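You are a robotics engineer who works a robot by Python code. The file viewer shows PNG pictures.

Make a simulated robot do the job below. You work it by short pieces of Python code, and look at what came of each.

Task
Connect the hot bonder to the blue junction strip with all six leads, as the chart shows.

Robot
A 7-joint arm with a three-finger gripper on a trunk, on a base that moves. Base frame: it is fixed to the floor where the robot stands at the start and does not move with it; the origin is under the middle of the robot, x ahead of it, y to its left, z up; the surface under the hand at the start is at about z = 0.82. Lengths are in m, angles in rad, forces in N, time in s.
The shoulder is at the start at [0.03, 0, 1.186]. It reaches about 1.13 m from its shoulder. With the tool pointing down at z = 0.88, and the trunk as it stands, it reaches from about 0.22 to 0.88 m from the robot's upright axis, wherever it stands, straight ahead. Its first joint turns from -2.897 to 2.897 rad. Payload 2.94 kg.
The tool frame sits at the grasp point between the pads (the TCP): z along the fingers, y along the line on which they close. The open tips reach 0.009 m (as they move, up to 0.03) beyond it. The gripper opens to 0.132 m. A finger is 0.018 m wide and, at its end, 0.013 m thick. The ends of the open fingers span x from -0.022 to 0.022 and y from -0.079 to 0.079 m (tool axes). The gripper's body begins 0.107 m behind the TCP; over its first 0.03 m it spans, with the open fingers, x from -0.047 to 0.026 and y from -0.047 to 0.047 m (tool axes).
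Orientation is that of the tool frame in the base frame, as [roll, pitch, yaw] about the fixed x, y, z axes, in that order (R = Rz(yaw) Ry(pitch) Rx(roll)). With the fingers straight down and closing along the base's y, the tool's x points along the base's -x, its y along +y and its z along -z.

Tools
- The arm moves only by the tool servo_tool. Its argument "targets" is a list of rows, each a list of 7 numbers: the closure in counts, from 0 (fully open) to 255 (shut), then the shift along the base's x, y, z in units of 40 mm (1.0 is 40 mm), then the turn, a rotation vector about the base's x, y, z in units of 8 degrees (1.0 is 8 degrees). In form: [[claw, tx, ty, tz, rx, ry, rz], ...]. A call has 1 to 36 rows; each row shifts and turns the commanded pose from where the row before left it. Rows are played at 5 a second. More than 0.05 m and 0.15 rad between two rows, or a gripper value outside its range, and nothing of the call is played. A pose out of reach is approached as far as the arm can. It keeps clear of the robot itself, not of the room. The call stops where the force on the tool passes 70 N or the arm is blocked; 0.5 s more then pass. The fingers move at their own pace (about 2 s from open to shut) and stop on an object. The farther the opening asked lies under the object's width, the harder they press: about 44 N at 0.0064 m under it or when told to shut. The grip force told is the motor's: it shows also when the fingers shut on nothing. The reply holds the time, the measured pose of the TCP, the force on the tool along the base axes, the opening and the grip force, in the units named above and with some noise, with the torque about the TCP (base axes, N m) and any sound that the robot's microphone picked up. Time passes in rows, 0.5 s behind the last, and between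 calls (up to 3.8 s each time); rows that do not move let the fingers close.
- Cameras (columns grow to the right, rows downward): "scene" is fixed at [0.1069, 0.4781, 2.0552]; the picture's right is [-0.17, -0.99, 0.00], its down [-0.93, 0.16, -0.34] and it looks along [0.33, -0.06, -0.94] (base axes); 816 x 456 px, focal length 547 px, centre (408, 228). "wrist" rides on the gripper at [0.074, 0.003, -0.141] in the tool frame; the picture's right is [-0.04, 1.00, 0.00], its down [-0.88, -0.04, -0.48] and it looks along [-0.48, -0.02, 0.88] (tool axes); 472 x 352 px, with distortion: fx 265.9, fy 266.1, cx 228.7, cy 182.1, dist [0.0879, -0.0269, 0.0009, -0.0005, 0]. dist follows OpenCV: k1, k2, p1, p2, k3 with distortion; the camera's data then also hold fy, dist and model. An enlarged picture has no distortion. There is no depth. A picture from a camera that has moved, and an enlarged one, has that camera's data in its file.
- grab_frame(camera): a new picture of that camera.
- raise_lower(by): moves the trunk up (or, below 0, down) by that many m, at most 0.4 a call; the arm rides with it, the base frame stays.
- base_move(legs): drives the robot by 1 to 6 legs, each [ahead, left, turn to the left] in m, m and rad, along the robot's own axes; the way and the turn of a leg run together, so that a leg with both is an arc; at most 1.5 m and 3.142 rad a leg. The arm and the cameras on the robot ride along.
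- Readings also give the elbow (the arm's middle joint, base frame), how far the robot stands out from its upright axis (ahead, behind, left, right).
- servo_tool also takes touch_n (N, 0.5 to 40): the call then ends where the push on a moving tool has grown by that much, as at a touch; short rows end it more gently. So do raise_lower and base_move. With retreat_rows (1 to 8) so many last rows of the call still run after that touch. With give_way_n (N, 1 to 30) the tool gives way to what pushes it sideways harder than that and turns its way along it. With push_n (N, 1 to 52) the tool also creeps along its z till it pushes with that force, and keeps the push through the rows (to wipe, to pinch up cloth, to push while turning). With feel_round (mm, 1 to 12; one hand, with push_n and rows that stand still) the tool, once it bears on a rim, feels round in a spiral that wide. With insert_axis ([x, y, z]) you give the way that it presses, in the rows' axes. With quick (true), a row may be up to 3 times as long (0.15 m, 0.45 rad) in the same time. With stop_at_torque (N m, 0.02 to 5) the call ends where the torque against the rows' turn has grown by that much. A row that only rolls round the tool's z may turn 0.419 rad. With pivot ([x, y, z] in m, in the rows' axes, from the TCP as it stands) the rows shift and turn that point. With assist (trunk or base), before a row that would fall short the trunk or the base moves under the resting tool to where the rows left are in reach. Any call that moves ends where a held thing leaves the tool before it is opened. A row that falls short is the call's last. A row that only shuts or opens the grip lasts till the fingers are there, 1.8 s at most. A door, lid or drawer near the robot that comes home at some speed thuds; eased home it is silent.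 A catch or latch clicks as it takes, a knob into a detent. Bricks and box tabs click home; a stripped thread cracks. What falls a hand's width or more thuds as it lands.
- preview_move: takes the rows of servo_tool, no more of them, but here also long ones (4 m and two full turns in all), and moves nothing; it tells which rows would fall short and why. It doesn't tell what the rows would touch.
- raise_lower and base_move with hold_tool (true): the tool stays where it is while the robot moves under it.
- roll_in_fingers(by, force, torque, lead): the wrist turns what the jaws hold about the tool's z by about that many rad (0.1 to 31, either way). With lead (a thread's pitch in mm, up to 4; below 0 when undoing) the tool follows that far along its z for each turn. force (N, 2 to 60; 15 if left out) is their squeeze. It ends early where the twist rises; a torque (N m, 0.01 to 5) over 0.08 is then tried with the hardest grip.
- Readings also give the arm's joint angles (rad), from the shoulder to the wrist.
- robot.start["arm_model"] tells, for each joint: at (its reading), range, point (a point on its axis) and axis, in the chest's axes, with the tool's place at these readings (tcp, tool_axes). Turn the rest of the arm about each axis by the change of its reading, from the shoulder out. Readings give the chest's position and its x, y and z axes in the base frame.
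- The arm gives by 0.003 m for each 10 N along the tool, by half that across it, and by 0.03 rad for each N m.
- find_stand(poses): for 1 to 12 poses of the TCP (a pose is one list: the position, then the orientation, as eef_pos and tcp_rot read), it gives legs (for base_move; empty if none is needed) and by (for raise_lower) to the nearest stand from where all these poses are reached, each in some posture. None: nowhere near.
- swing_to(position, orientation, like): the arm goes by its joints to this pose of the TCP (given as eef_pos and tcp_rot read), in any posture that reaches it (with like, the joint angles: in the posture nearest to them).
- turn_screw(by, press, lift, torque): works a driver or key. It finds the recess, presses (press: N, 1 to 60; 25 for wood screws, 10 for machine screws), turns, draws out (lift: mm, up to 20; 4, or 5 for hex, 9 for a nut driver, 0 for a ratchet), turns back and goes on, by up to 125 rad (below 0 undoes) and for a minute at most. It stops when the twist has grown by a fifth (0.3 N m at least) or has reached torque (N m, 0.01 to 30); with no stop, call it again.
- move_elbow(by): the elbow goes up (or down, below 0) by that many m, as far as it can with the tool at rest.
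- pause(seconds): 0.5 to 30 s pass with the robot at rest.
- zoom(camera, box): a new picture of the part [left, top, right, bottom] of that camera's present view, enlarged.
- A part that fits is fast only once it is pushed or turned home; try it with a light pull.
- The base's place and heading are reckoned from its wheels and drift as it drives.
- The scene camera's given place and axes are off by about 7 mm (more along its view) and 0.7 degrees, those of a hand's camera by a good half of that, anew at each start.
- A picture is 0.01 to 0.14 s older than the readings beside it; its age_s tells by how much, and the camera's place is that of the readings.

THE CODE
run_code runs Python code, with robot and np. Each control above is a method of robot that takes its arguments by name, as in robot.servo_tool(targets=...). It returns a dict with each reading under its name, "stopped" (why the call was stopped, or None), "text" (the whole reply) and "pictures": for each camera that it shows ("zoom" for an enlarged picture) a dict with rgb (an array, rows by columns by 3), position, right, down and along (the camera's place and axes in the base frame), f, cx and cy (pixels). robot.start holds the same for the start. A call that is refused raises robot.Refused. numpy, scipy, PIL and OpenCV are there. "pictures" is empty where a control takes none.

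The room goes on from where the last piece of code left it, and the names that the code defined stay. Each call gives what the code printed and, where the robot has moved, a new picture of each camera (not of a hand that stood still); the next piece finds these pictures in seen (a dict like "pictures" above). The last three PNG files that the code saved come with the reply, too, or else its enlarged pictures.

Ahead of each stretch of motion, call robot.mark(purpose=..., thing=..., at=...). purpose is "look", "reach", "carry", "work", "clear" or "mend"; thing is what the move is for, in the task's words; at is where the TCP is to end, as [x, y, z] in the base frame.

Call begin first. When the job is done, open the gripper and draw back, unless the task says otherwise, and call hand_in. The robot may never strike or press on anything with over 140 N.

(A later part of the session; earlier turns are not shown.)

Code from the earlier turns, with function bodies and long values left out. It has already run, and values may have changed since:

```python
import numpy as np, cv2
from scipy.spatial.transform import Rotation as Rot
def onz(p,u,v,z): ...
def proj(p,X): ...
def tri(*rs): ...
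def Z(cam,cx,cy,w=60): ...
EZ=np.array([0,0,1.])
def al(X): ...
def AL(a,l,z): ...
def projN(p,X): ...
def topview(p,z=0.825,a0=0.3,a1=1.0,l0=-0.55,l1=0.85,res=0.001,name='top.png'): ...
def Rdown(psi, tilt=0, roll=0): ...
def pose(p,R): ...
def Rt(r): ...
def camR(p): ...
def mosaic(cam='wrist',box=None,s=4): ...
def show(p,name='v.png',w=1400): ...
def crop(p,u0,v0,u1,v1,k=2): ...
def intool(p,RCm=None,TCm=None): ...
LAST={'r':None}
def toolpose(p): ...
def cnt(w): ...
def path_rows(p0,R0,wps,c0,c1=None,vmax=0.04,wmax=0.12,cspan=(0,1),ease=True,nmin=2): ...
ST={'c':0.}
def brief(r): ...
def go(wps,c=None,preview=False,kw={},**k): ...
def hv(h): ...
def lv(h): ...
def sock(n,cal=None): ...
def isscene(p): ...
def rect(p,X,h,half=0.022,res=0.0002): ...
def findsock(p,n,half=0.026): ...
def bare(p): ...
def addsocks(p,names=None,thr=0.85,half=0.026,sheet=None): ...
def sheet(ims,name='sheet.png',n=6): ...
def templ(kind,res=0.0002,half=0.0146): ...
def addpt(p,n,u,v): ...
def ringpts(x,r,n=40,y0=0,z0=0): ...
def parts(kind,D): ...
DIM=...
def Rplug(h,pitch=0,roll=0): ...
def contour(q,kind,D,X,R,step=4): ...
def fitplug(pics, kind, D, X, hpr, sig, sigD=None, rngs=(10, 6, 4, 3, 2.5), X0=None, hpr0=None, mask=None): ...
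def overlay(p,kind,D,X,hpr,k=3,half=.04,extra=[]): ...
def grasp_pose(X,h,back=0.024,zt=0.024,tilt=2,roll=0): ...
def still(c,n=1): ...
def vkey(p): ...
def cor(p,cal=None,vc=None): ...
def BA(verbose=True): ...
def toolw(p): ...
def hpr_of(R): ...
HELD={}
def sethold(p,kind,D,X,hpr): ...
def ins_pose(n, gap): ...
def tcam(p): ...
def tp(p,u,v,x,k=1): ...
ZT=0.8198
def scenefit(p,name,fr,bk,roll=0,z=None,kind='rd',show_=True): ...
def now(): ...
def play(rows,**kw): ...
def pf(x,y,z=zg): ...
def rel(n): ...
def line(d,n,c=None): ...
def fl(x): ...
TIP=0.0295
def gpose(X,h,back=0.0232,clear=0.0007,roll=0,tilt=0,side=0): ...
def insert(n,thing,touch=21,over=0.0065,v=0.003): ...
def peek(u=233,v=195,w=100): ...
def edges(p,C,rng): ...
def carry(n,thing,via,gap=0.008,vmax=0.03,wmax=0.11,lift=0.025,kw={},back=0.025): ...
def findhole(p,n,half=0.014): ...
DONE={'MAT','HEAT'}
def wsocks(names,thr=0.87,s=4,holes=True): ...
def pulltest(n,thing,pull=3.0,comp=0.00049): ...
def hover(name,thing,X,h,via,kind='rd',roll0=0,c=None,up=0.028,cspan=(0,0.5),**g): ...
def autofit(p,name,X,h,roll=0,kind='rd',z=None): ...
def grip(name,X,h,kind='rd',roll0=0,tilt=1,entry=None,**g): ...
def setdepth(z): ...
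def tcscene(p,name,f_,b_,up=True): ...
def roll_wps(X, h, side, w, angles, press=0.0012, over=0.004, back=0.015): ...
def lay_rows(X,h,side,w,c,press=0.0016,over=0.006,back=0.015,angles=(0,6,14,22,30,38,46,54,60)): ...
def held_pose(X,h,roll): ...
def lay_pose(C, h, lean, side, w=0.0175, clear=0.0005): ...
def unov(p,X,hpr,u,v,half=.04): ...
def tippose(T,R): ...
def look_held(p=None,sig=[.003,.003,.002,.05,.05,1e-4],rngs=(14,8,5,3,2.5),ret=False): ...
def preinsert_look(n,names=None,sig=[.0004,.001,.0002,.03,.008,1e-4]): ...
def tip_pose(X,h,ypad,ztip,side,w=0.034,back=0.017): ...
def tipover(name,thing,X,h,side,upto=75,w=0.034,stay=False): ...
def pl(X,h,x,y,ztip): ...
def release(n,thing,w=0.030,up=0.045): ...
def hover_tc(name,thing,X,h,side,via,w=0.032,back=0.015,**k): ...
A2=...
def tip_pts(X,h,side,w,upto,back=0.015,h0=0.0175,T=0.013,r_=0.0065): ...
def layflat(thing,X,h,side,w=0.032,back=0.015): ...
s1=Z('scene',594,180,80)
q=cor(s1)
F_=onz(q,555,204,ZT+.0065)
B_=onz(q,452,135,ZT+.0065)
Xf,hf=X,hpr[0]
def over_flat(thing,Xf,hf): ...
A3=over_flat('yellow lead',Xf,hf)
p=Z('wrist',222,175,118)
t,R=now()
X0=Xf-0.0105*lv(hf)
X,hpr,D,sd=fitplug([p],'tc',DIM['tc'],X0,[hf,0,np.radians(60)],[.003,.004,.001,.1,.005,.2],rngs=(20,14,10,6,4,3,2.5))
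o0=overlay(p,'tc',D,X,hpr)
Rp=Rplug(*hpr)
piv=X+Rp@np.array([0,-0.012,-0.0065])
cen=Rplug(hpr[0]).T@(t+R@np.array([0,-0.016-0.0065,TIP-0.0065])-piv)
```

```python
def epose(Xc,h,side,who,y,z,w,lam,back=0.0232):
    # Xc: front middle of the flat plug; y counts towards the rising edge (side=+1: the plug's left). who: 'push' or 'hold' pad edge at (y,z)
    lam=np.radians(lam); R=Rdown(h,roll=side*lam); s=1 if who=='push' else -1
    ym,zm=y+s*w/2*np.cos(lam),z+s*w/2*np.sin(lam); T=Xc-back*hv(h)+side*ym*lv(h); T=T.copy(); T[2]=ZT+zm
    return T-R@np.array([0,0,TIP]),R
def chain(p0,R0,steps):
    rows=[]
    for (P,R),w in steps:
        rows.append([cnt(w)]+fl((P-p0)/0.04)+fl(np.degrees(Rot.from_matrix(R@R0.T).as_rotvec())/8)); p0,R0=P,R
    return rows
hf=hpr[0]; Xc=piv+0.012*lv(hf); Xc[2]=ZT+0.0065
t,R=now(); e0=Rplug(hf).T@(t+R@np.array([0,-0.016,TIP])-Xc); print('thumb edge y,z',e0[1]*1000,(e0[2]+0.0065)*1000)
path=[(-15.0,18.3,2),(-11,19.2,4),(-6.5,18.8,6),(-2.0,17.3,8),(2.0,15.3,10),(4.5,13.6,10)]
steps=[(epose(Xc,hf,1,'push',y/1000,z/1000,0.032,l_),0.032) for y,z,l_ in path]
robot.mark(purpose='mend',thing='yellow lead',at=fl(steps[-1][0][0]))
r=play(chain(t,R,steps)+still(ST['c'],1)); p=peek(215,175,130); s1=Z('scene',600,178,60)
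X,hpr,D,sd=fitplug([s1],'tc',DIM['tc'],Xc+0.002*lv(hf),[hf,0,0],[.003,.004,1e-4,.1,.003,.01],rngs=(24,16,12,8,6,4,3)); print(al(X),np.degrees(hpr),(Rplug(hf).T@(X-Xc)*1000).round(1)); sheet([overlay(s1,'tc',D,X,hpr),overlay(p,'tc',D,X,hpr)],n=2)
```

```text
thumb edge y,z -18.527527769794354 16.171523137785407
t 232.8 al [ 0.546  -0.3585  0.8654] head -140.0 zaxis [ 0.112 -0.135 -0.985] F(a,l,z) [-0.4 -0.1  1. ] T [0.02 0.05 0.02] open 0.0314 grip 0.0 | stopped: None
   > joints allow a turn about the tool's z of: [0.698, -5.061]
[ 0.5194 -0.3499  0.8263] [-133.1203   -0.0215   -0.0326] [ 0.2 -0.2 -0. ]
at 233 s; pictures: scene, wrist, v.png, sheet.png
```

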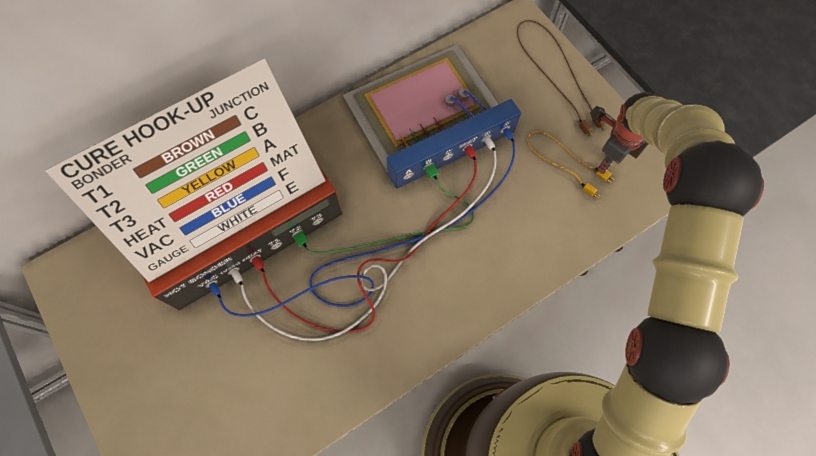

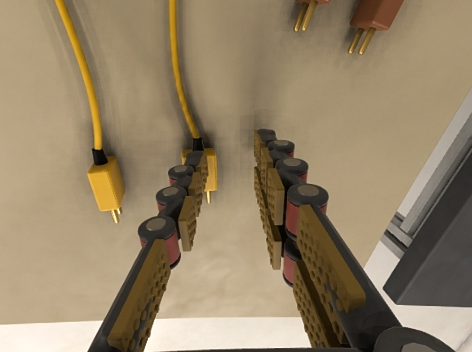

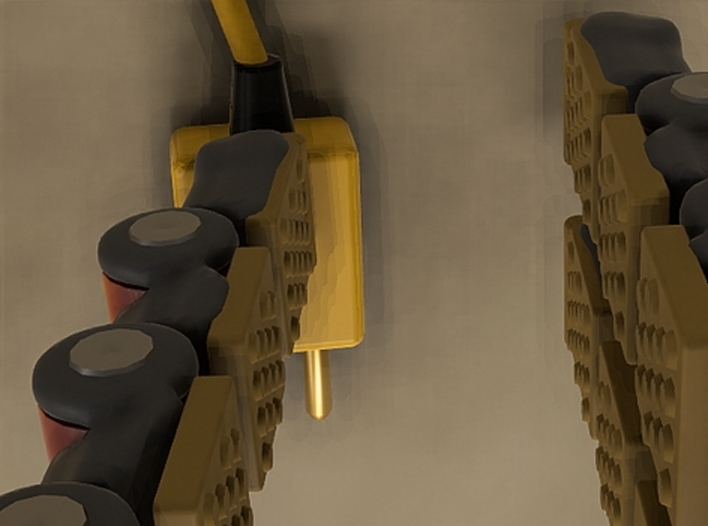

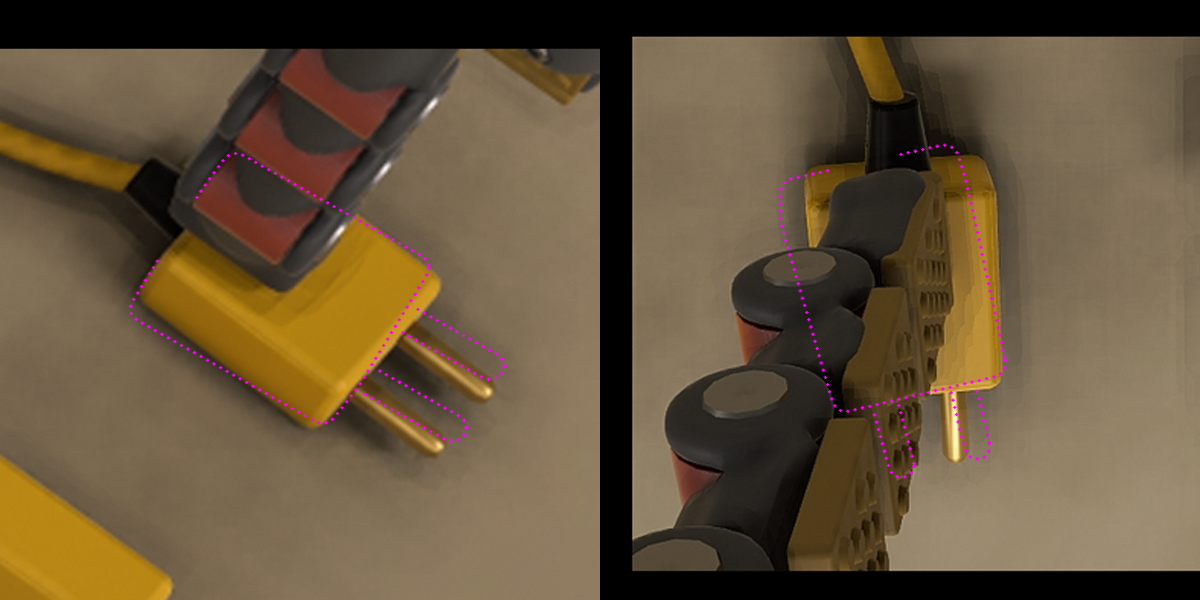

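```python
q=cor(s1); tA=onz(q,*unov(s1,X,hpr,486,392),ZT+.0065); tB=onz(q,*unov(s1,X,hpr,437,447),ZT+.0065); print(np.linalg.norm(tA-tB))
X0=(tA+tB)/2-0.013*hv(hf)
X,hpr,D,sd=fitplug([s1,p],'tc',DIM['tc'],X0,[hf-0.03,0,0],[.002,.002,1e-4,.03,.003,.01],rngs=(6,4,3,2.5)); print(al(X),np.degrees(hpr),(Rplug(hf).T@(X-Xc)*1000).round(1)); sheet([overlay(s1,'tc',D,X,hpr),overlay(p,'tc',D,X,hpr)],n=2)
t,R=now(); e0=Rplug(hpr[0]).T@(t+R@np.array([0,-0.0157,TIP])-X); print('thumb edge x,y,z',e0*1000+[0,0,6.5])
```

```text
0.011059689795856528
[ 0.5183 -0.3487  0.8261] [-142.7113    0.0743   -0.0608] [ 0.9 -1.6 -0.2]
thumb edge x,y,z [-24.0464   5.7724  14.049 ]
at 233 s; pictures: sheet.png
```

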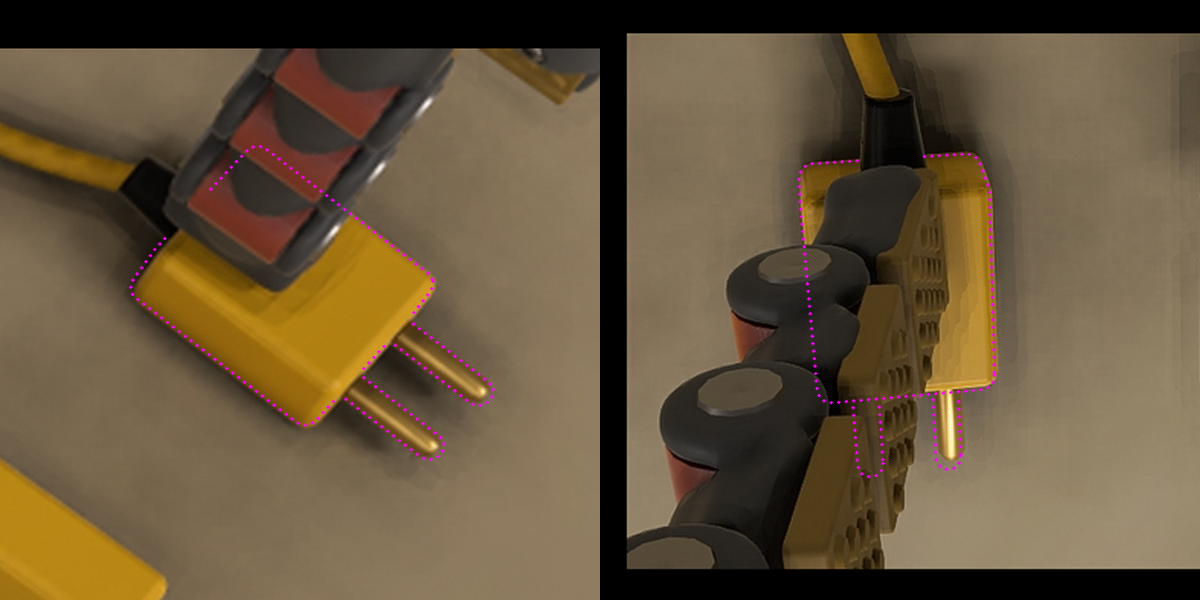

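```python
DIM['tc'][3]=0.0146
def handover_rows(Xc,hf,side,w0,y0,zt=0.0142,lam=10):
    E=lambda who,y,z,w:(epose(Xc,hf,side,who,y,z,w,lam),w); sl=np.sin(np.radians(lam))
    ws=np.linspace(w0,0.007,7)[1:]; st=[E('push',y0,zt,w0)]+[E('push',y,zt,w) for w,y in zip(ws,np.linspace(y0,0.003,7)[1:])]
    st+=[E('push',0.001,zt,0.007),E('hold',0.003,zt+0.007*sl,0.007)]
    st+=[E('hold',0.002,zt+w*sl,w) for w in np.linspace(0.007,0.0258,5)[1:]]
    st+=[E('hold',0.002,zt+0.0258*sl-0.0005,0.0258),E('hold',0.002,0.016,0.0258),E('hold',0.003,0.0137,0.0258)]
    ws=[w for _,w in st]; st=[(P,w) for (P,_),w in zip(st,ws[1:]+ws[-1:])]
    return st
Xc,hf=X.copy(),hpr[0]; Xc[2]=ZT+0.0065
st=handover_rows(Xc,hf,1,0.0314,0.0055,zt=0.0143); t,R=now()
robot.mark(purpose='work',thing='yellow lead',at=fl(st[-1][0][0]))
r=play(chain(t,R,st)); p=peek(240,178,130)
```

```text
t 236.2 al [ 0.5369 -0.3294  0.8602] head -142.7 zaxis [ 0.102 -0.137 -0.985] F(a,l,z) [-0.5  0.2  0. ] T [ 0.02 -0.01 -0.03] open 0.0258 grip 0.1 | stopped: None
   > joints allow a turn about the tool's z of: [0.698, -5.236]
at 236 s; pictures: scene, wrist, v.png
```

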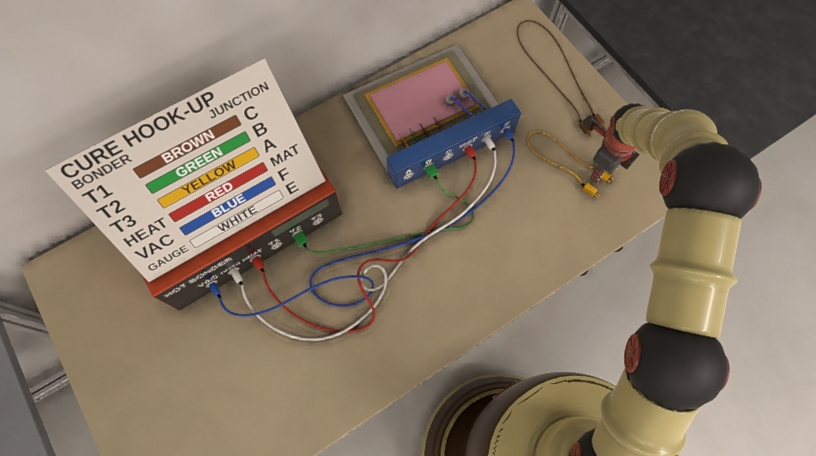

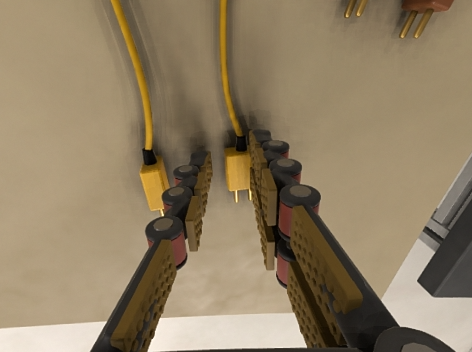

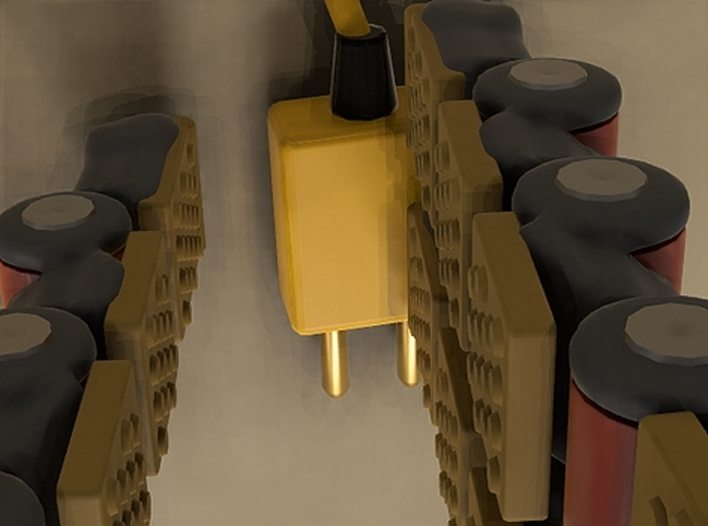

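```python
import inspect
print(now())
p=robot.grab_frame(camera='wrist')
```

```text
(array([ 0.624 , -0.0858,  0.8602]), array([[ 0.7957,  0.5971,  0.1017],
       [ 0.6057, -0.7838, -0.137 ],
       [-0.0022,  0.1706, -0.9853]]))
at 236 s; pictures: none, as the robot has not moved
```

```python
p=Z('wrist',233,186,150)
Xf,hprf,Df,sd=fitplug([p],'tc',DIM['tc'],Xc,[hf,0,0],[.002,.002,.0003,.08,.01,.05],rngs=(8,5,3,2.5))
print(al(Xf),np.degrees(hprf),al(Xc),np.degrees(hf))
im=overlay(p,'tc',Df,Xf,hprf)
show(im)
print(LAST['r']['wrist_force'])
```

```text
[ 0.5176 -0.3497  0.8263] [-141.43     -0.0839   -0.1265] [ 0.5183 -0.3487  0.8263] -142.71130535777715
[-0.6, 0.0, 0.0]
at 236 s; pictures: v.png
```

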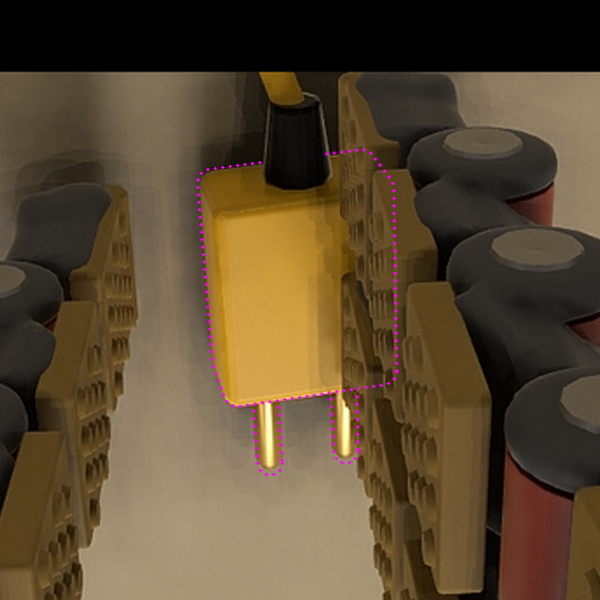

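```python
Xc2=(Xc+Xf)/2; hf2=np.radians(-142.0)
robot.mark(purpose='reach',thing='yellow lead plug',at=fl(gpose(Xc2,hf2,clear=0,tilt=1)[0]))
p0,R0=now()
st=[(epose(Xc2,hf2,1,'hold',y,0.0135,0.0258,10),0.0258) for y in (0.0055,0.008,0.0105,0.0125,0.014)]
rows=chain(p0,R0,st); print(np.round(rows,3))
r=play(rows)
p=Z('wrist',233,186,150); show(p)
```

```text
[[205.159   0.033  -0.044  -0.001  -0.008  -0.026   0.09 ]
 [205.159   0.038  -0.049   0.      0.      0.      0.   ]
 [205.159   0.038  -0.049   0.      0.      0.      0.   ]
 [205.159   0.031  -0.039   0.      0.      0.      0.   ]
 [205.159   0.023  -0.03    0.      0.      0.      0.   ]]
t 237.5 al [ 0.5393 -0.3401  0.86  ] head -142.2 zaxis [ 0.109 -0.146 -0.983] F(a,l,z) [-0.9  1.  -0.5] T [-0.02 -0.01  0.  ] open 0.0258 grip 0.0 | stopped: None
   > joints allow a turn about the tool's z of: [0.698, -5.236]
at 238 s; pictures: scene, wrist, v.png
```

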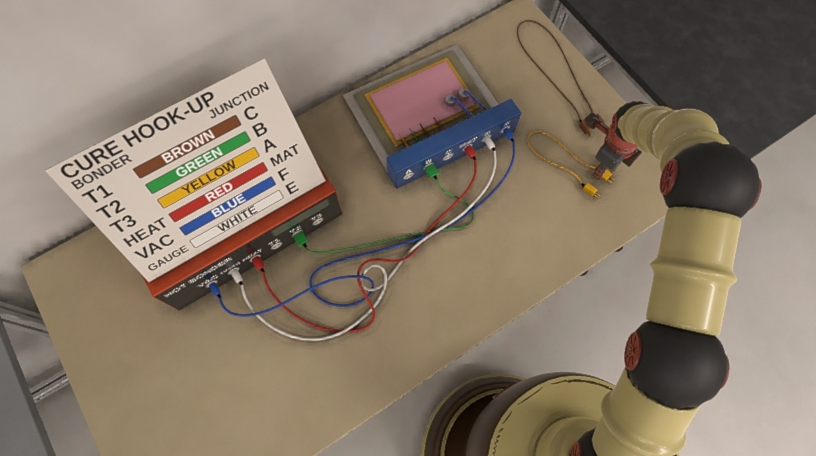

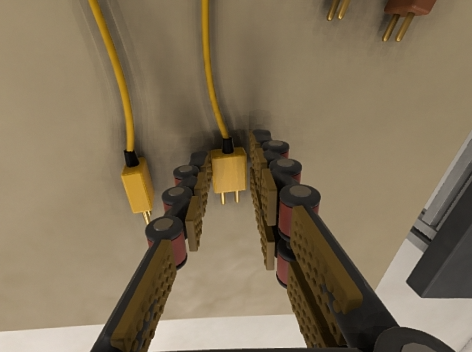

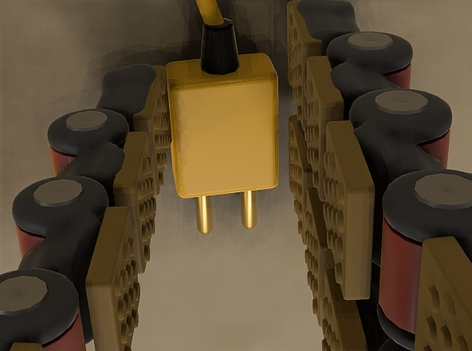

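```python
p=Z('wrist',233,176,100)
for r0 in (0,0.17,-0.17):
    X0=Xc2+EZ*abs(np.sin(r0))*0.011
    Xg,hprg,Dg,sd=fitplug([p],'tc',DIM['tc'],X0,[hf2,0,r0],[.002,.002,.0005,.08,.01,.15],rngs=(10,8,5,3,2.5))
    print(al(Xg),np.degrees(hprg),np.degrees(sd[3:6]))
    t,R=toolw(p); print((R.T@(Xg-t)*1000).round(1))
    if r0==0: im=overlay(p,'tc',Dg,Xg,hprg); keep=(Xg,hprg)
show(im)
```

```text
[ 0.518  -0.3502  0.8266] [-142.4744   -0.0151    0.2094] [0.1424 0.5444 0.5197]
[-22.8  -2.   33.7]
[ 0.5182 -0.35    0.8271] [-142.3984   -0.052     0.5707] [0.1412 0.5423 0.5145]
[-22.6  -2.   33.1]
[ 0.5182 -0.35    0.8271] [-142.4023   -0.0259    0.4736] [0.1411 0.5414 0.5093]
[-22.6  -2.   33.1]
at 238 s; pictures: v.png
```

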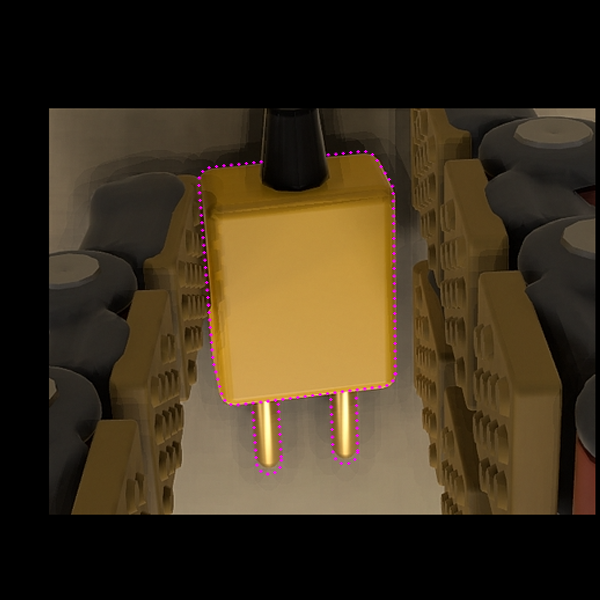

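```python
Xg,hprg=keep; Xg=Xg.copy(); Xg[2]=ZT+0.0063; hg=hprg[0]
def grip2(X,h,wp):
    Gp,Rg=gpose(X,h,clear=0,tilt=1); p0,R0=now()
    rows=path_rows(p0,R0,wp+[(Gp+0.0018*EZ,Rg)],ST['c'],vmax=0.004,wmax=0.05,ease=False)+line(-0.004*EZ,3)
    print(len(rows))
    r=play(rows,touch_n=2.5); t=now()[0]; print('   off the planned grip pose, mm',(Rplug(h).T@(t-Gp)*1000).round(1))
    if t[2]-Gp[2]>0.0022: print('STOPPED HIGH'); return None
    r=play(still(255,2))
    t,R=now(); x=R.T@(X-t)*[1,0,1]; print('   expected in hand',(x*1000).round(1))
    HELD.update(kind='tc',D=DIM['tc'],x=x,R=R.T@Rplug(h,0,0))
    return look_held(sig=[.002,.002,.0004,.05,.006,1e-4])
wp=[epose(Xg,hg,1,'push',-0.0122,0.0075,0.0258,5),epose(Xg,hg,1,'push',-0.0127,0.0055,0.0258,0)]
p0,R0=now(); print([ (Rplug(hg).T@(P+R[:,2]*TIP-Xg)*1000).round(1) for P,R in [(p0,R0)]+wp+[gpose(Xg,hg,clear=0,tilt=1)]])
im=grip2(Xg,hg,wp)
if im is not None: show(im)
```

```text
[array([-23. ,   0.6,   4.9]), array([-23.2,   0.7,   2.3]), array([-23.2,   0.2,  -0.8]), array([-23.1,  -0. ,  -5.9])]
8
t 239.9 al [ 0.5414 -0.3449  0.8499] head -142.5 zaxis [-0.009 -0.005 -1.   ] F(a,l,z) [-1.1  0.5 -0.2] T [-0.04 -0.01  0.  ] open 0.0258 grip 0.0 | stopped: stopped in row 8: the force on the tool changed by as much as was asked; the commanded pose now lies on the row's line, as far along as the tool got
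   > joints allow a turn about the tool's z of: [0.873, -5.061]
   > stopped in row 8: the force on the tool changed by as much as was asked; the commanded pose now lies on the row's line, as far along as the tool got
   off the planned grip pose, mm [-0.4  0.4  0.3]
t 241.1 al [ 0.5414 -0.3447  0.8499] head -142.5 zaxis [-0.01  -0.004 -1.   ] F(a,l,z) [-0.3  0.5  0.3] T [ 0.01 -0.    0.  ] open 0.0251 grip 43.6 | stopped: None
   > mean force: [-0.34, -0.14, 0.21]
   > joints allow a turn about the tool's z of: [0.873, -5.061]
   expected in hand [-23.8  -0.   24.1]
in hand mm [-24.3  -0.7  23.8] axis [-1.    -0.     0.012] side [-0.002  0.994 -0.106]
   plug at [ 0.5179 -0.3492  0.8268] [-142.5   -0.     5.8] sd [0.15 0.03 0.25] [0.1 0.3 0.6]
at 241 s; pictures: scene, wrist, v.png
```

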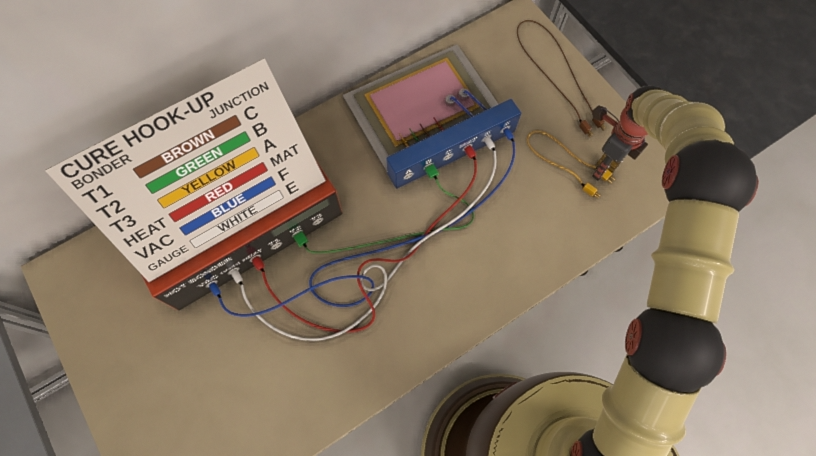

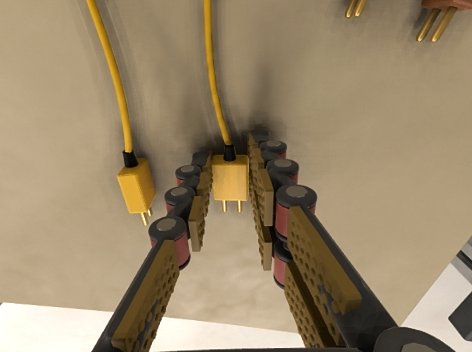

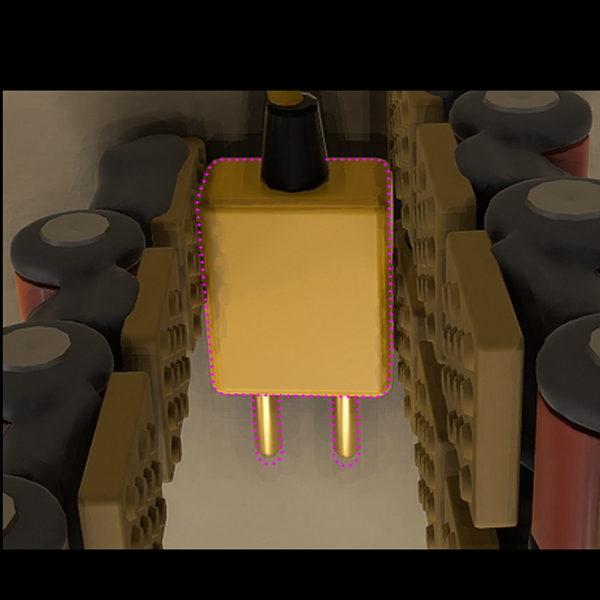

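```python
im=look_held(sig=[.002,.002,.002,.05,.006,1e-4]); print(HELD['x'])
D2=np.radians
via=[(AL(0.55,-0.30,0.925),Rdown(D2(-120))),(AL(0.575,-0.15,0.965),Rdown(D2(-60))),(AL(0.63,0.03,0.965),Rdown(D2(5)))]
print(al(ins_pose('A',0.008)[0]))
setdepth(0.0230)
r=carry('A','yellow lead',via,gap=0.008,vmax=0.03,wmax=0.13)
im=preinsert_look('A',sig=[.001,.001,.0006,.03,.008,1e-4]); show(im)
```

```text
in hand mm [-24.2  -0.7  23.5] axis [-1.    -0.     0.013] side [-0.001  0.995 -0.101]
   plug at [ 0.518  -0.3491  0.827 ] [-142.5   -0.1    5.5] sd [0.18 0.03 0.32] [0.1 0.3 0.6]
[-0.0242 -0.0007  0.0235]
[0.7278 0.0859 0.8875]
t 247.6 al [0.7287 0.0864 0.8866] head 19.0 zaxis [ 0.046 -0.086 -0.995] F(a,l,z) [-0.3  0.   0.7] T [0.02 0.01 0.  ] open 0.0251 grip 43.9 | stopped: None
   > joints allow a turn about the tool's z of: [2.793, -2.967]
rows 28 q [0.082, 0.646, 0.391, 1.393, -0.15, 0.695, 0.106]
[('C', 0.94), ('A', 0.91)]
in hand mm [-24.1  -0.9  23.7] axis [-1.    -0.018  0.02 ] side [-0.019  0.996 -0.087]
   plug at [0.7529 0.0817 0.8627] [17.9 -0.2 -0.6] sd [0.17 0.05 0.29] [0.1 0.4 0.6]
   tip vs A in,left,up mm [-7.1  0.5 -2. ] angles [-1.4 -0.2 -0.6]
at 248 s; pictures: scene, wrist, v.png
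```

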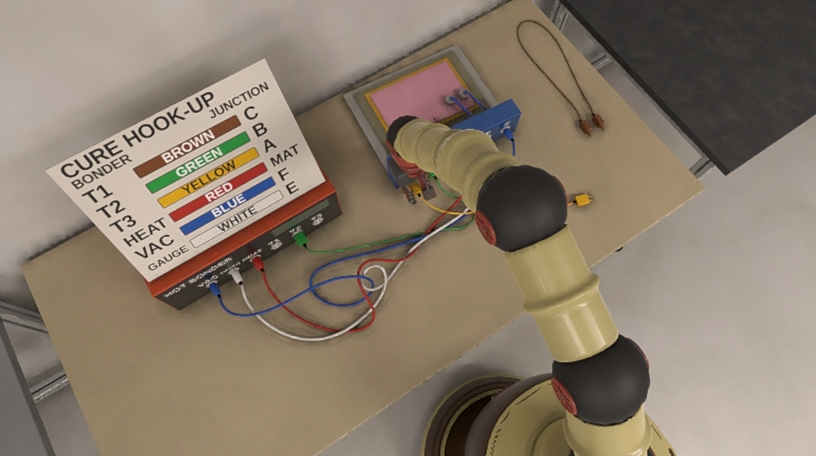

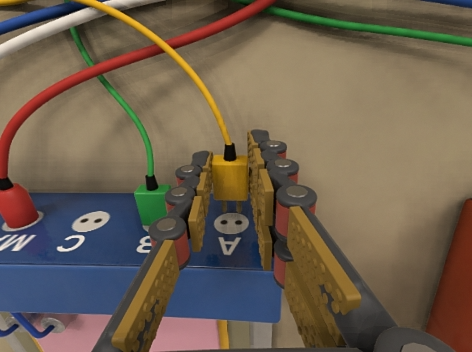

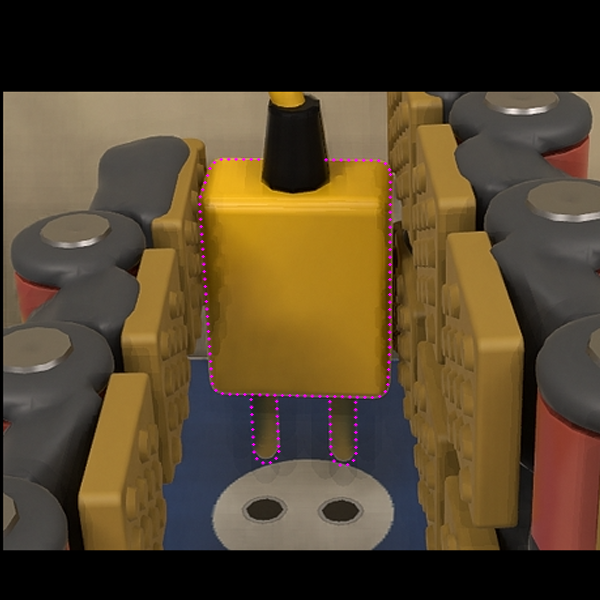

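```python
setdepth(0.0233); rel('A')
r=insert('A','yellow lead',over=0.006,touch=21)
print('snap' in r['text'], r['wrist_force'])
```

```text
tip vs A in,left,up mm [-7.4  0.5 -1.5] angles [-1.4 -0.2 -0.6]
t 250.5 al [0.7498 0.0837 0.8863] head 20.3 zaxis [ 0.05  -0.078 -0.996] F(a,l,z) [-13.   -0.6   1.3] T [ 0.03  0.15 -0.1 ] open 0.0251 grip 43.8 | stopped: None
   > joints allow a turn about the tool's z of: [2.967, -2.967]
   > heard: snap
[('C', 0.94)]
   tip vs A in,left,up mm [13.6  0.5 -0.1] angles [-0.1  0.1 -0.3]
True [-11.7, -5.8, 1.3]
at 251 s; pictures: scene, wrist, v.png
```

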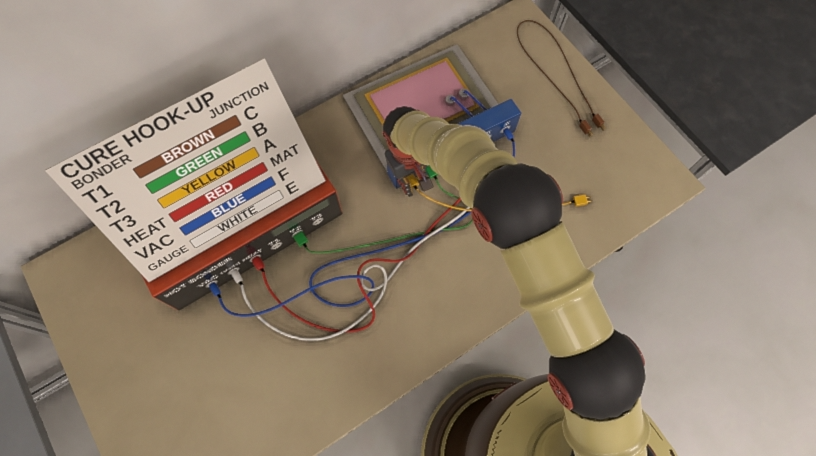

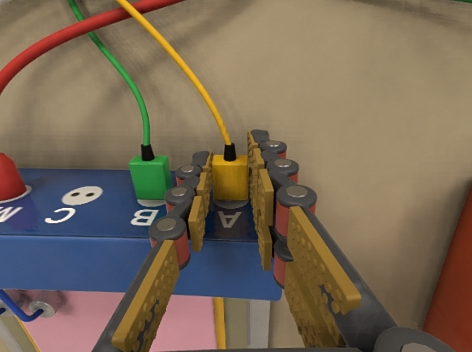

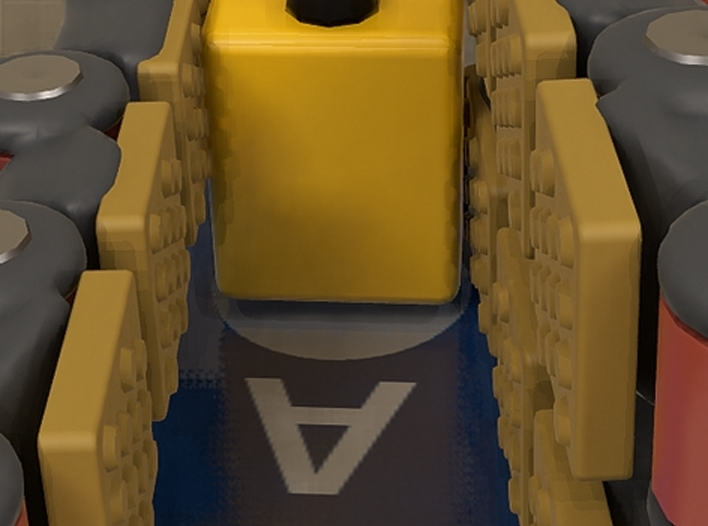

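```python
DONE.add('A')
r=pulltest('A','yellow lead',pull=3.0,comp=0.00046); print(r['text'][-400:])
p=Z('scene',570,200,136); show(p)
```

```text
t 251.6 al [0.7503 0.0829 0.886 ] head 20.6 zaxis [ 0.064 -0.072 -0.995] F(a,l,z) [ 6.8  1.  -6. ] T [0.1  0.   0.02] open 0.0251 grip 43.9 | stopped: None
   > mean force: [4.78, 3.67, -5.48]
   > joints allow a turn about the tool's z of: [2.967, -2.967]
   tip vs A in,left,up mm [14.8 -0.6 -0.7] angles [ 0.2  0.9 -0.2]
89, 0.675, 0.377, 1.349, -0.136, 0.698, 0.065]
elbow: [0.3344, 0.2961, 1.438]
joints allow a turn about the tool's z of: [2.967, -2.967]
trunk travel left (down, up): [-0.251, 0.289]
robot x, y, heading: [-0.0264, 0.1737, 0.408]
stands out: [0.753, 0.285, 0.297, 0.27]
chest position: [-0.0217, 0.1787, 1.1849]
chest axes: [[0.9183, 0.3959, -0.0079], [-0.3959, 0.9183, -0.0005], [0.007, 0.0036, 1.0]]
at 252 s; pictures: scene, wrist, v.png
```

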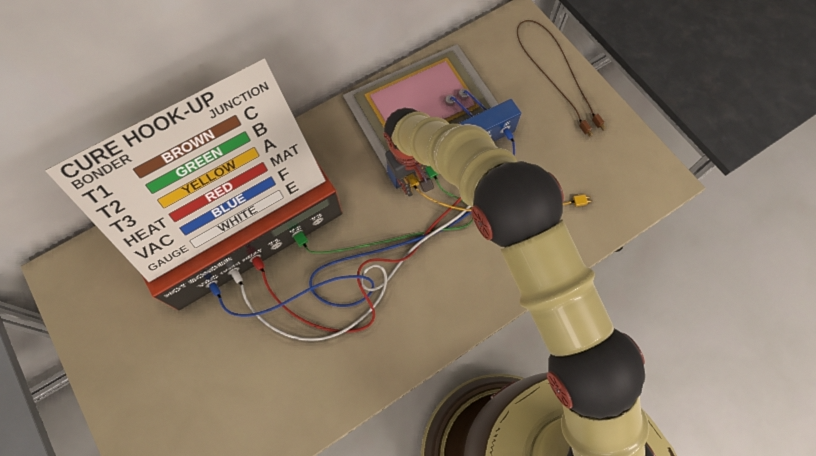

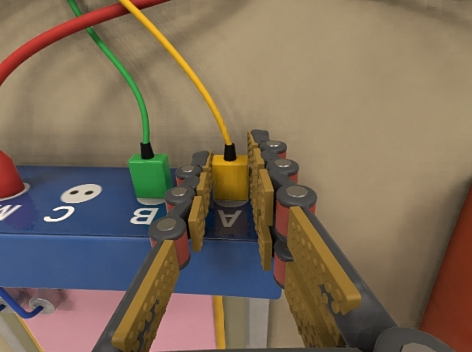

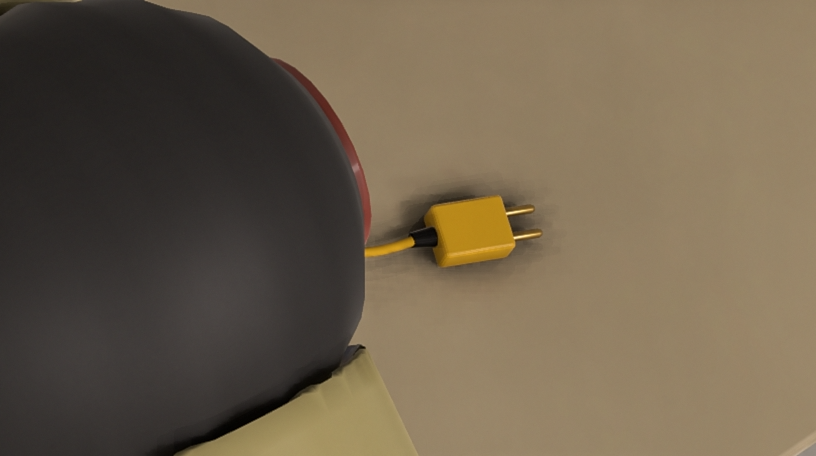

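```python
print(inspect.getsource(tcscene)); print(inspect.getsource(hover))
out=tcscene(p,'yellow',(508,228),(432,237),up=False)
print(type(out), [type(o) for o in out])
```

```text
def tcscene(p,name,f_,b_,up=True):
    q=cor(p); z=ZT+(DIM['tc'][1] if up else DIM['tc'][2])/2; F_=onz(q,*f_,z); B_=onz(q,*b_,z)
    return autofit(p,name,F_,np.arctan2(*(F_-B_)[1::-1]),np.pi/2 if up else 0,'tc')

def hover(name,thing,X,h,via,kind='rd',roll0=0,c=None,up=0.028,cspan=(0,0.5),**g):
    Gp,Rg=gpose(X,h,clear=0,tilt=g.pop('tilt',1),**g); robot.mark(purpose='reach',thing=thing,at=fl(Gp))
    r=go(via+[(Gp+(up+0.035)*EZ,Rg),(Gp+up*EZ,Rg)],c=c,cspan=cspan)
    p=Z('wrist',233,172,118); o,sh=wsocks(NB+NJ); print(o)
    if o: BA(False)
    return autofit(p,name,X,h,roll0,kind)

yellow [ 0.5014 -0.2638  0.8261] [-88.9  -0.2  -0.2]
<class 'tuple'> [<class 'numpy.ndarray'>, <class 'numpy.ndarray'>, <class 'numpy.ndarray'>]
at 252 s; pictures: none, as the robot has not moved
```

```python
Xa,hpra,ima=out
r=release('A','yellow lead',w=0.032)
via=[(AL(0.68,0.02,0.975),Rdown(D2(0))),(AL(0.56,-0.16,0.965),Rdown(D2(-70)))]
Xa2,hpra2,im2=hover('yellow','yellow lead plug',Xa,hpra[0],via,kind='tc',c=cnt(0.034))
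sheet([ima,im2]) if False else show(np.hstack([ima,im2]))
```

```text
t 254.2 al [0.7397 0.088  0.9317] head 20.6 zaxis [ 0.065 -0.072 -0.995] F(a,l,z) [-0.7 -0.  -0.3] T [-0.03  0.01  0.04] open 0.0324 grip 0.1 | stopped: None
   > joints allow a turn about the tool's z of: [2.967, -2.967]
t 259.0 al [ 0.5093 -0.2428  0.8783] head -88.9 zaxis [-0.001 -0.015 -1.   ] F(a,l,z) [0.3 0.6 0.1] T [-0.01  0.    0.  ] open 0.0335 grip 0.0 | stopped: None
   > joints allow a turn about the tool's z of: [1.745, -4.189]
   err mm [-1.2 -0.8  0.6] deg [0.14 0.1  0.05] rows 19 q [0.745, 0.529, 0.475, 1.527, -0.024, 0.602, 1.232]
[]
yellow [ 0.5009 -0.263   0.8261] [-88.8  -0.4   0.1]
at 259 s; pictures: scene, wrist, v.png
```

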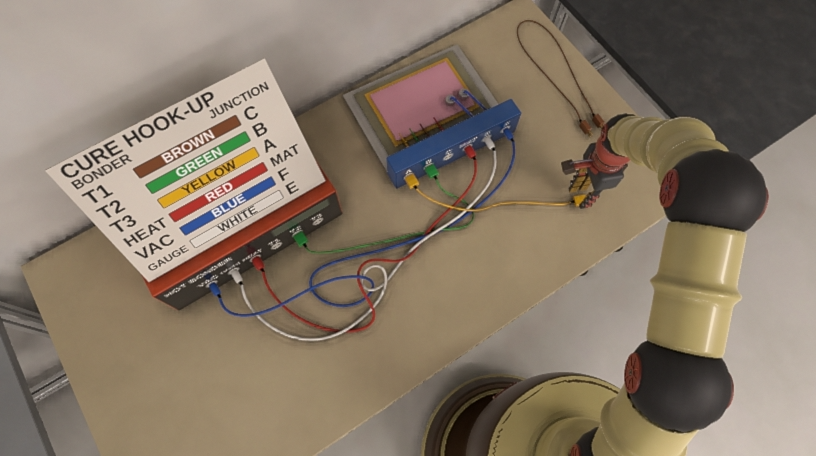

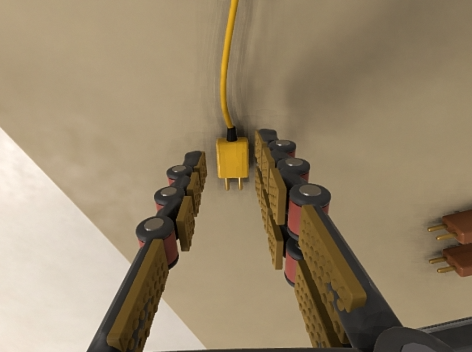

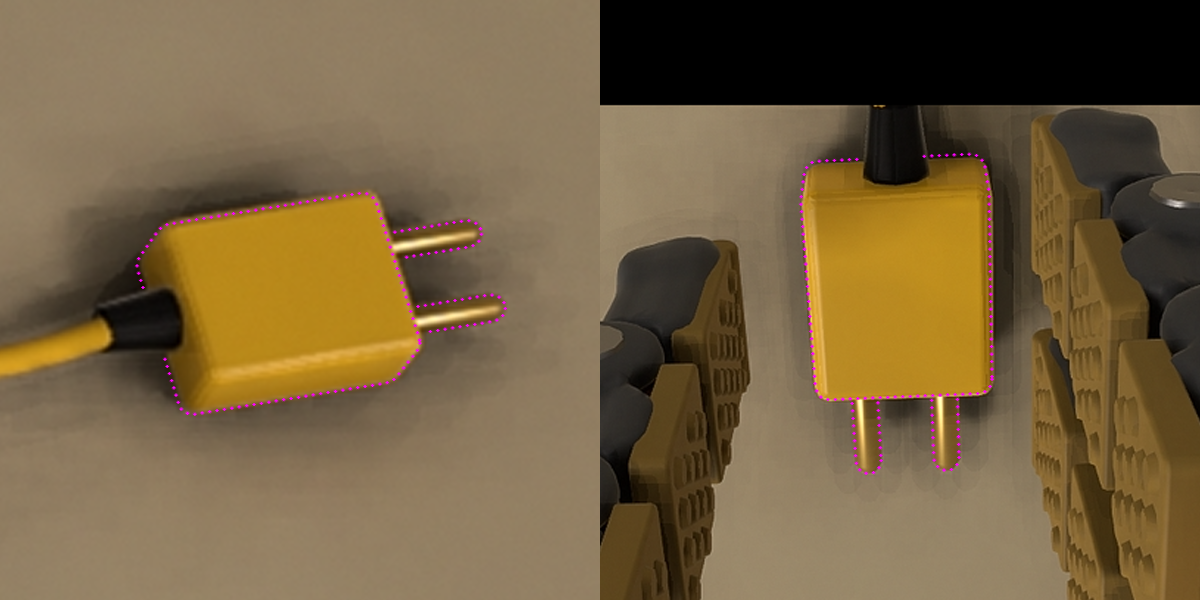

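```python
im=grip('yellow',Xa2,hpra2[0],kind='tc',back=0.0232)
if im is not None: show(im)
```

```text
t 261.5 al [ 0.5107 -0.2418  0.8496] head -88.8 zaxis [-0.001 -0.014 -1.   ] F(a,l,z) [-0.5  0.2  0.6] T [ 0.02 -0.01  0.04] open 0.0335 grip 0.1 | stopped: stopped in row 9: the force on the tool changed by as much as was asked; the commanded pose now lies on the row's line, as far along as the tool got
   > joints allow a turn about the tool's z of: [1.745, -4.189]
   > stopped in row 9: the force on the tool changed by as much as was asked; the commanded pose now lies on the row's line, as far along as the tool got
   off the planned grip pose, mm [ 0.2  0.9 -0.1]
t 262.6 al [ 0.5109 -0.2407  0.8497] head -88.9 zaxis [-0.002 -0.014 -1.   ] F(a,l,z) [-0.1 -0.4 -0.6] T [-0.02 -0.01  0.01] open 0.0242 grip 44.1 | stopped: None
   > mean force: [0.01, 0.08, -0.1]
   > joints allow a turn about the tool's z of: [1.745, -4.189]
[]
   expected in hand [-24.1  -0.   24. ]
in hand mm [-24.9  -0.5  24.3] axis [-1.    -0.001  0.016] side [-0.001  1.    -0.002]
   plug at [ 0.5006 -0.2638  0.8257] [-88.9  -0.1  -0. ] sd [0.15 0.03 0.23] [0.1 0.3 0.5]
at 263 s; pictures: scene, wrist, v.png
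```

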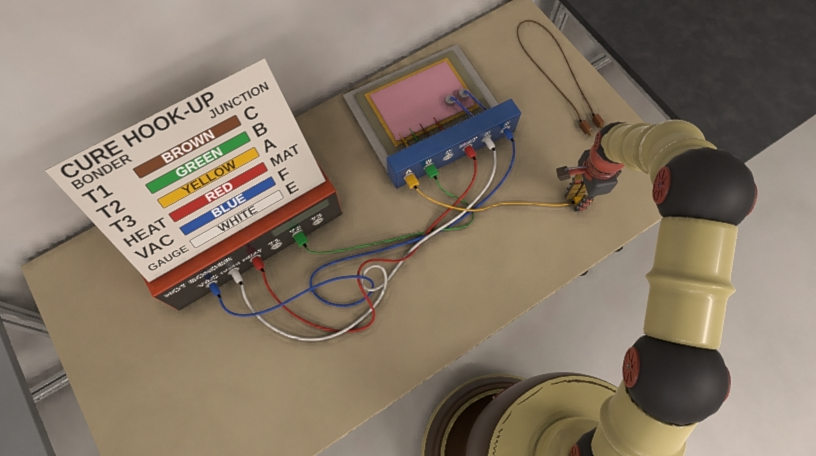

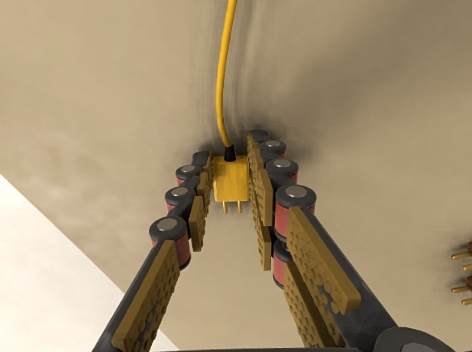

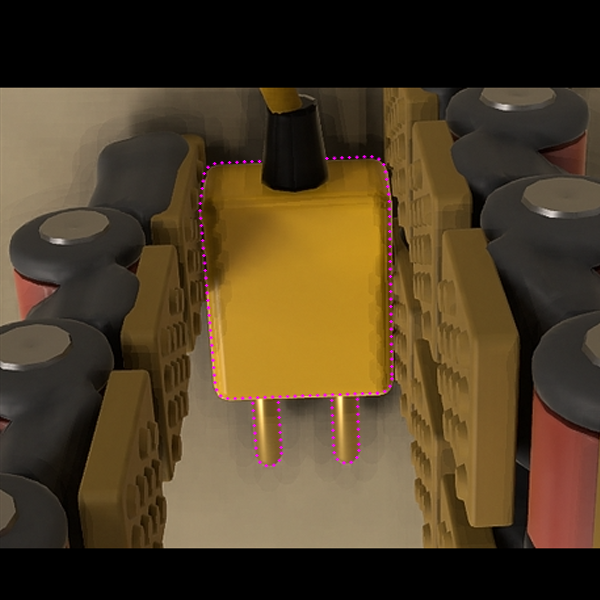

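```python
setdepth(0.0238)
via=[(AL(0.52,-0.17,0.945),Rdown(D2(-72))),(AL(0.525,0.03,1.015),Rdown(D2(-28))),(AL(0.60,0.22,1.02),Rdown(D2(10))),(AL(0.70,0.312,0.965),Rdown(D2(24)))]
r=carry('T3','yellow lead',via,gap=0.008,vmax=0.03,wmax=0.11)
im=preinsert_look('T3'); show(im)
```

```text
t 269.5 al [0.741  0.3221 0.8888] head 24.8 zaxis [ 0.016  0.012 -1.   ] F(a,l,z) [0.6 0.4 0.1] T [ 0.02 -0.01  0.  ] open 0.0242 grip 44.1 | stopped: None
   > joints allow a turn about the tool's z of: [2.793, -3.142]
rows 29 q [-0.229, 0.674, 0.405, 1.295, 0.0, 0.744, 0.204]
[('T3', 0.92), ('T1', 0.97)]
in hand mm [-24.8  -0.7  24. ] axis [-1.    -0.019  0.02 ] side [-0.019  1.     0.007]
   plug at [0.7664 0.3222 0.866 ] [23.7 -0.1 -0.1] sd [0.13 0.04 0.17] [0.1 0.4 0.6]
   tip vs T3 in,left,up mm [-8.1  0.2  1.4] angles [-0.7 -0.1 -0.1]
at 269 s; pictures: scene, wrist, v.png
```

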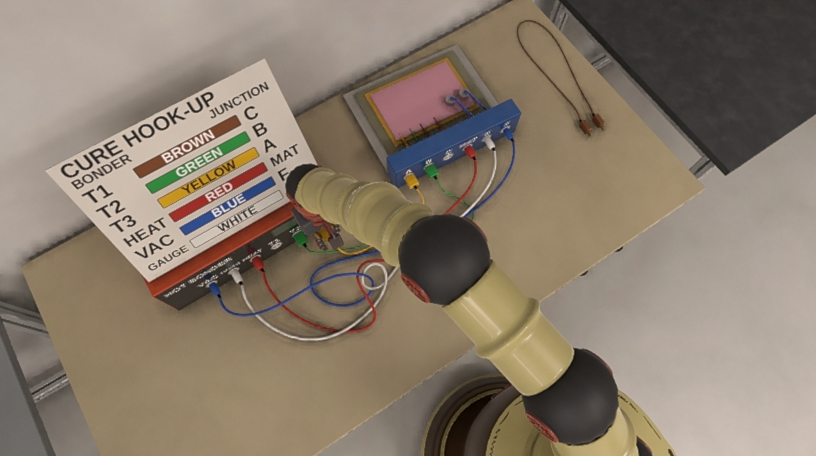

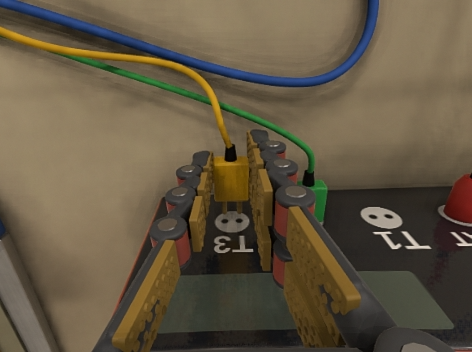

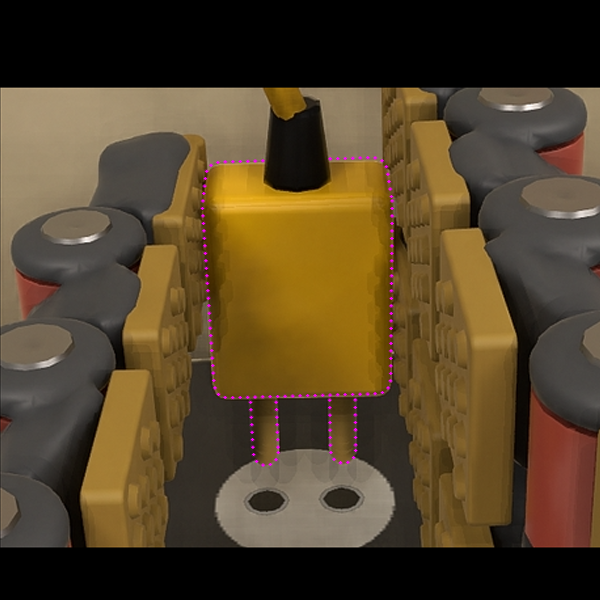

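```python
setdepth(0.0238)
r=insert('T3','yellow lead',over=0.006,touch=21)
print('snap' in r['text'], r['wrist_force'])
```

```text
t 272.2 al [0.7636 0.3222 0.8881] head 25.4 zaxis [ 0.018  0.01  -1.   ] F(a,l,z) [-14.3  -0.3   5.9] T [-0.02  0.2   0.06] open 0.0242 grip 44.2 | stopped: None
   > joints allow a turn about the tool's z of: [2.793, -3.142]
   > heard: snap
[('T1', 0.95)]
   tip vs T3 in,left,up mm [14.9  0.3 -0.6] angles [-0.  -0.  -0.3]
True [-13.0, -6.0, 5.9]
at 272 s; pictures: scene, wrist, v.png
```

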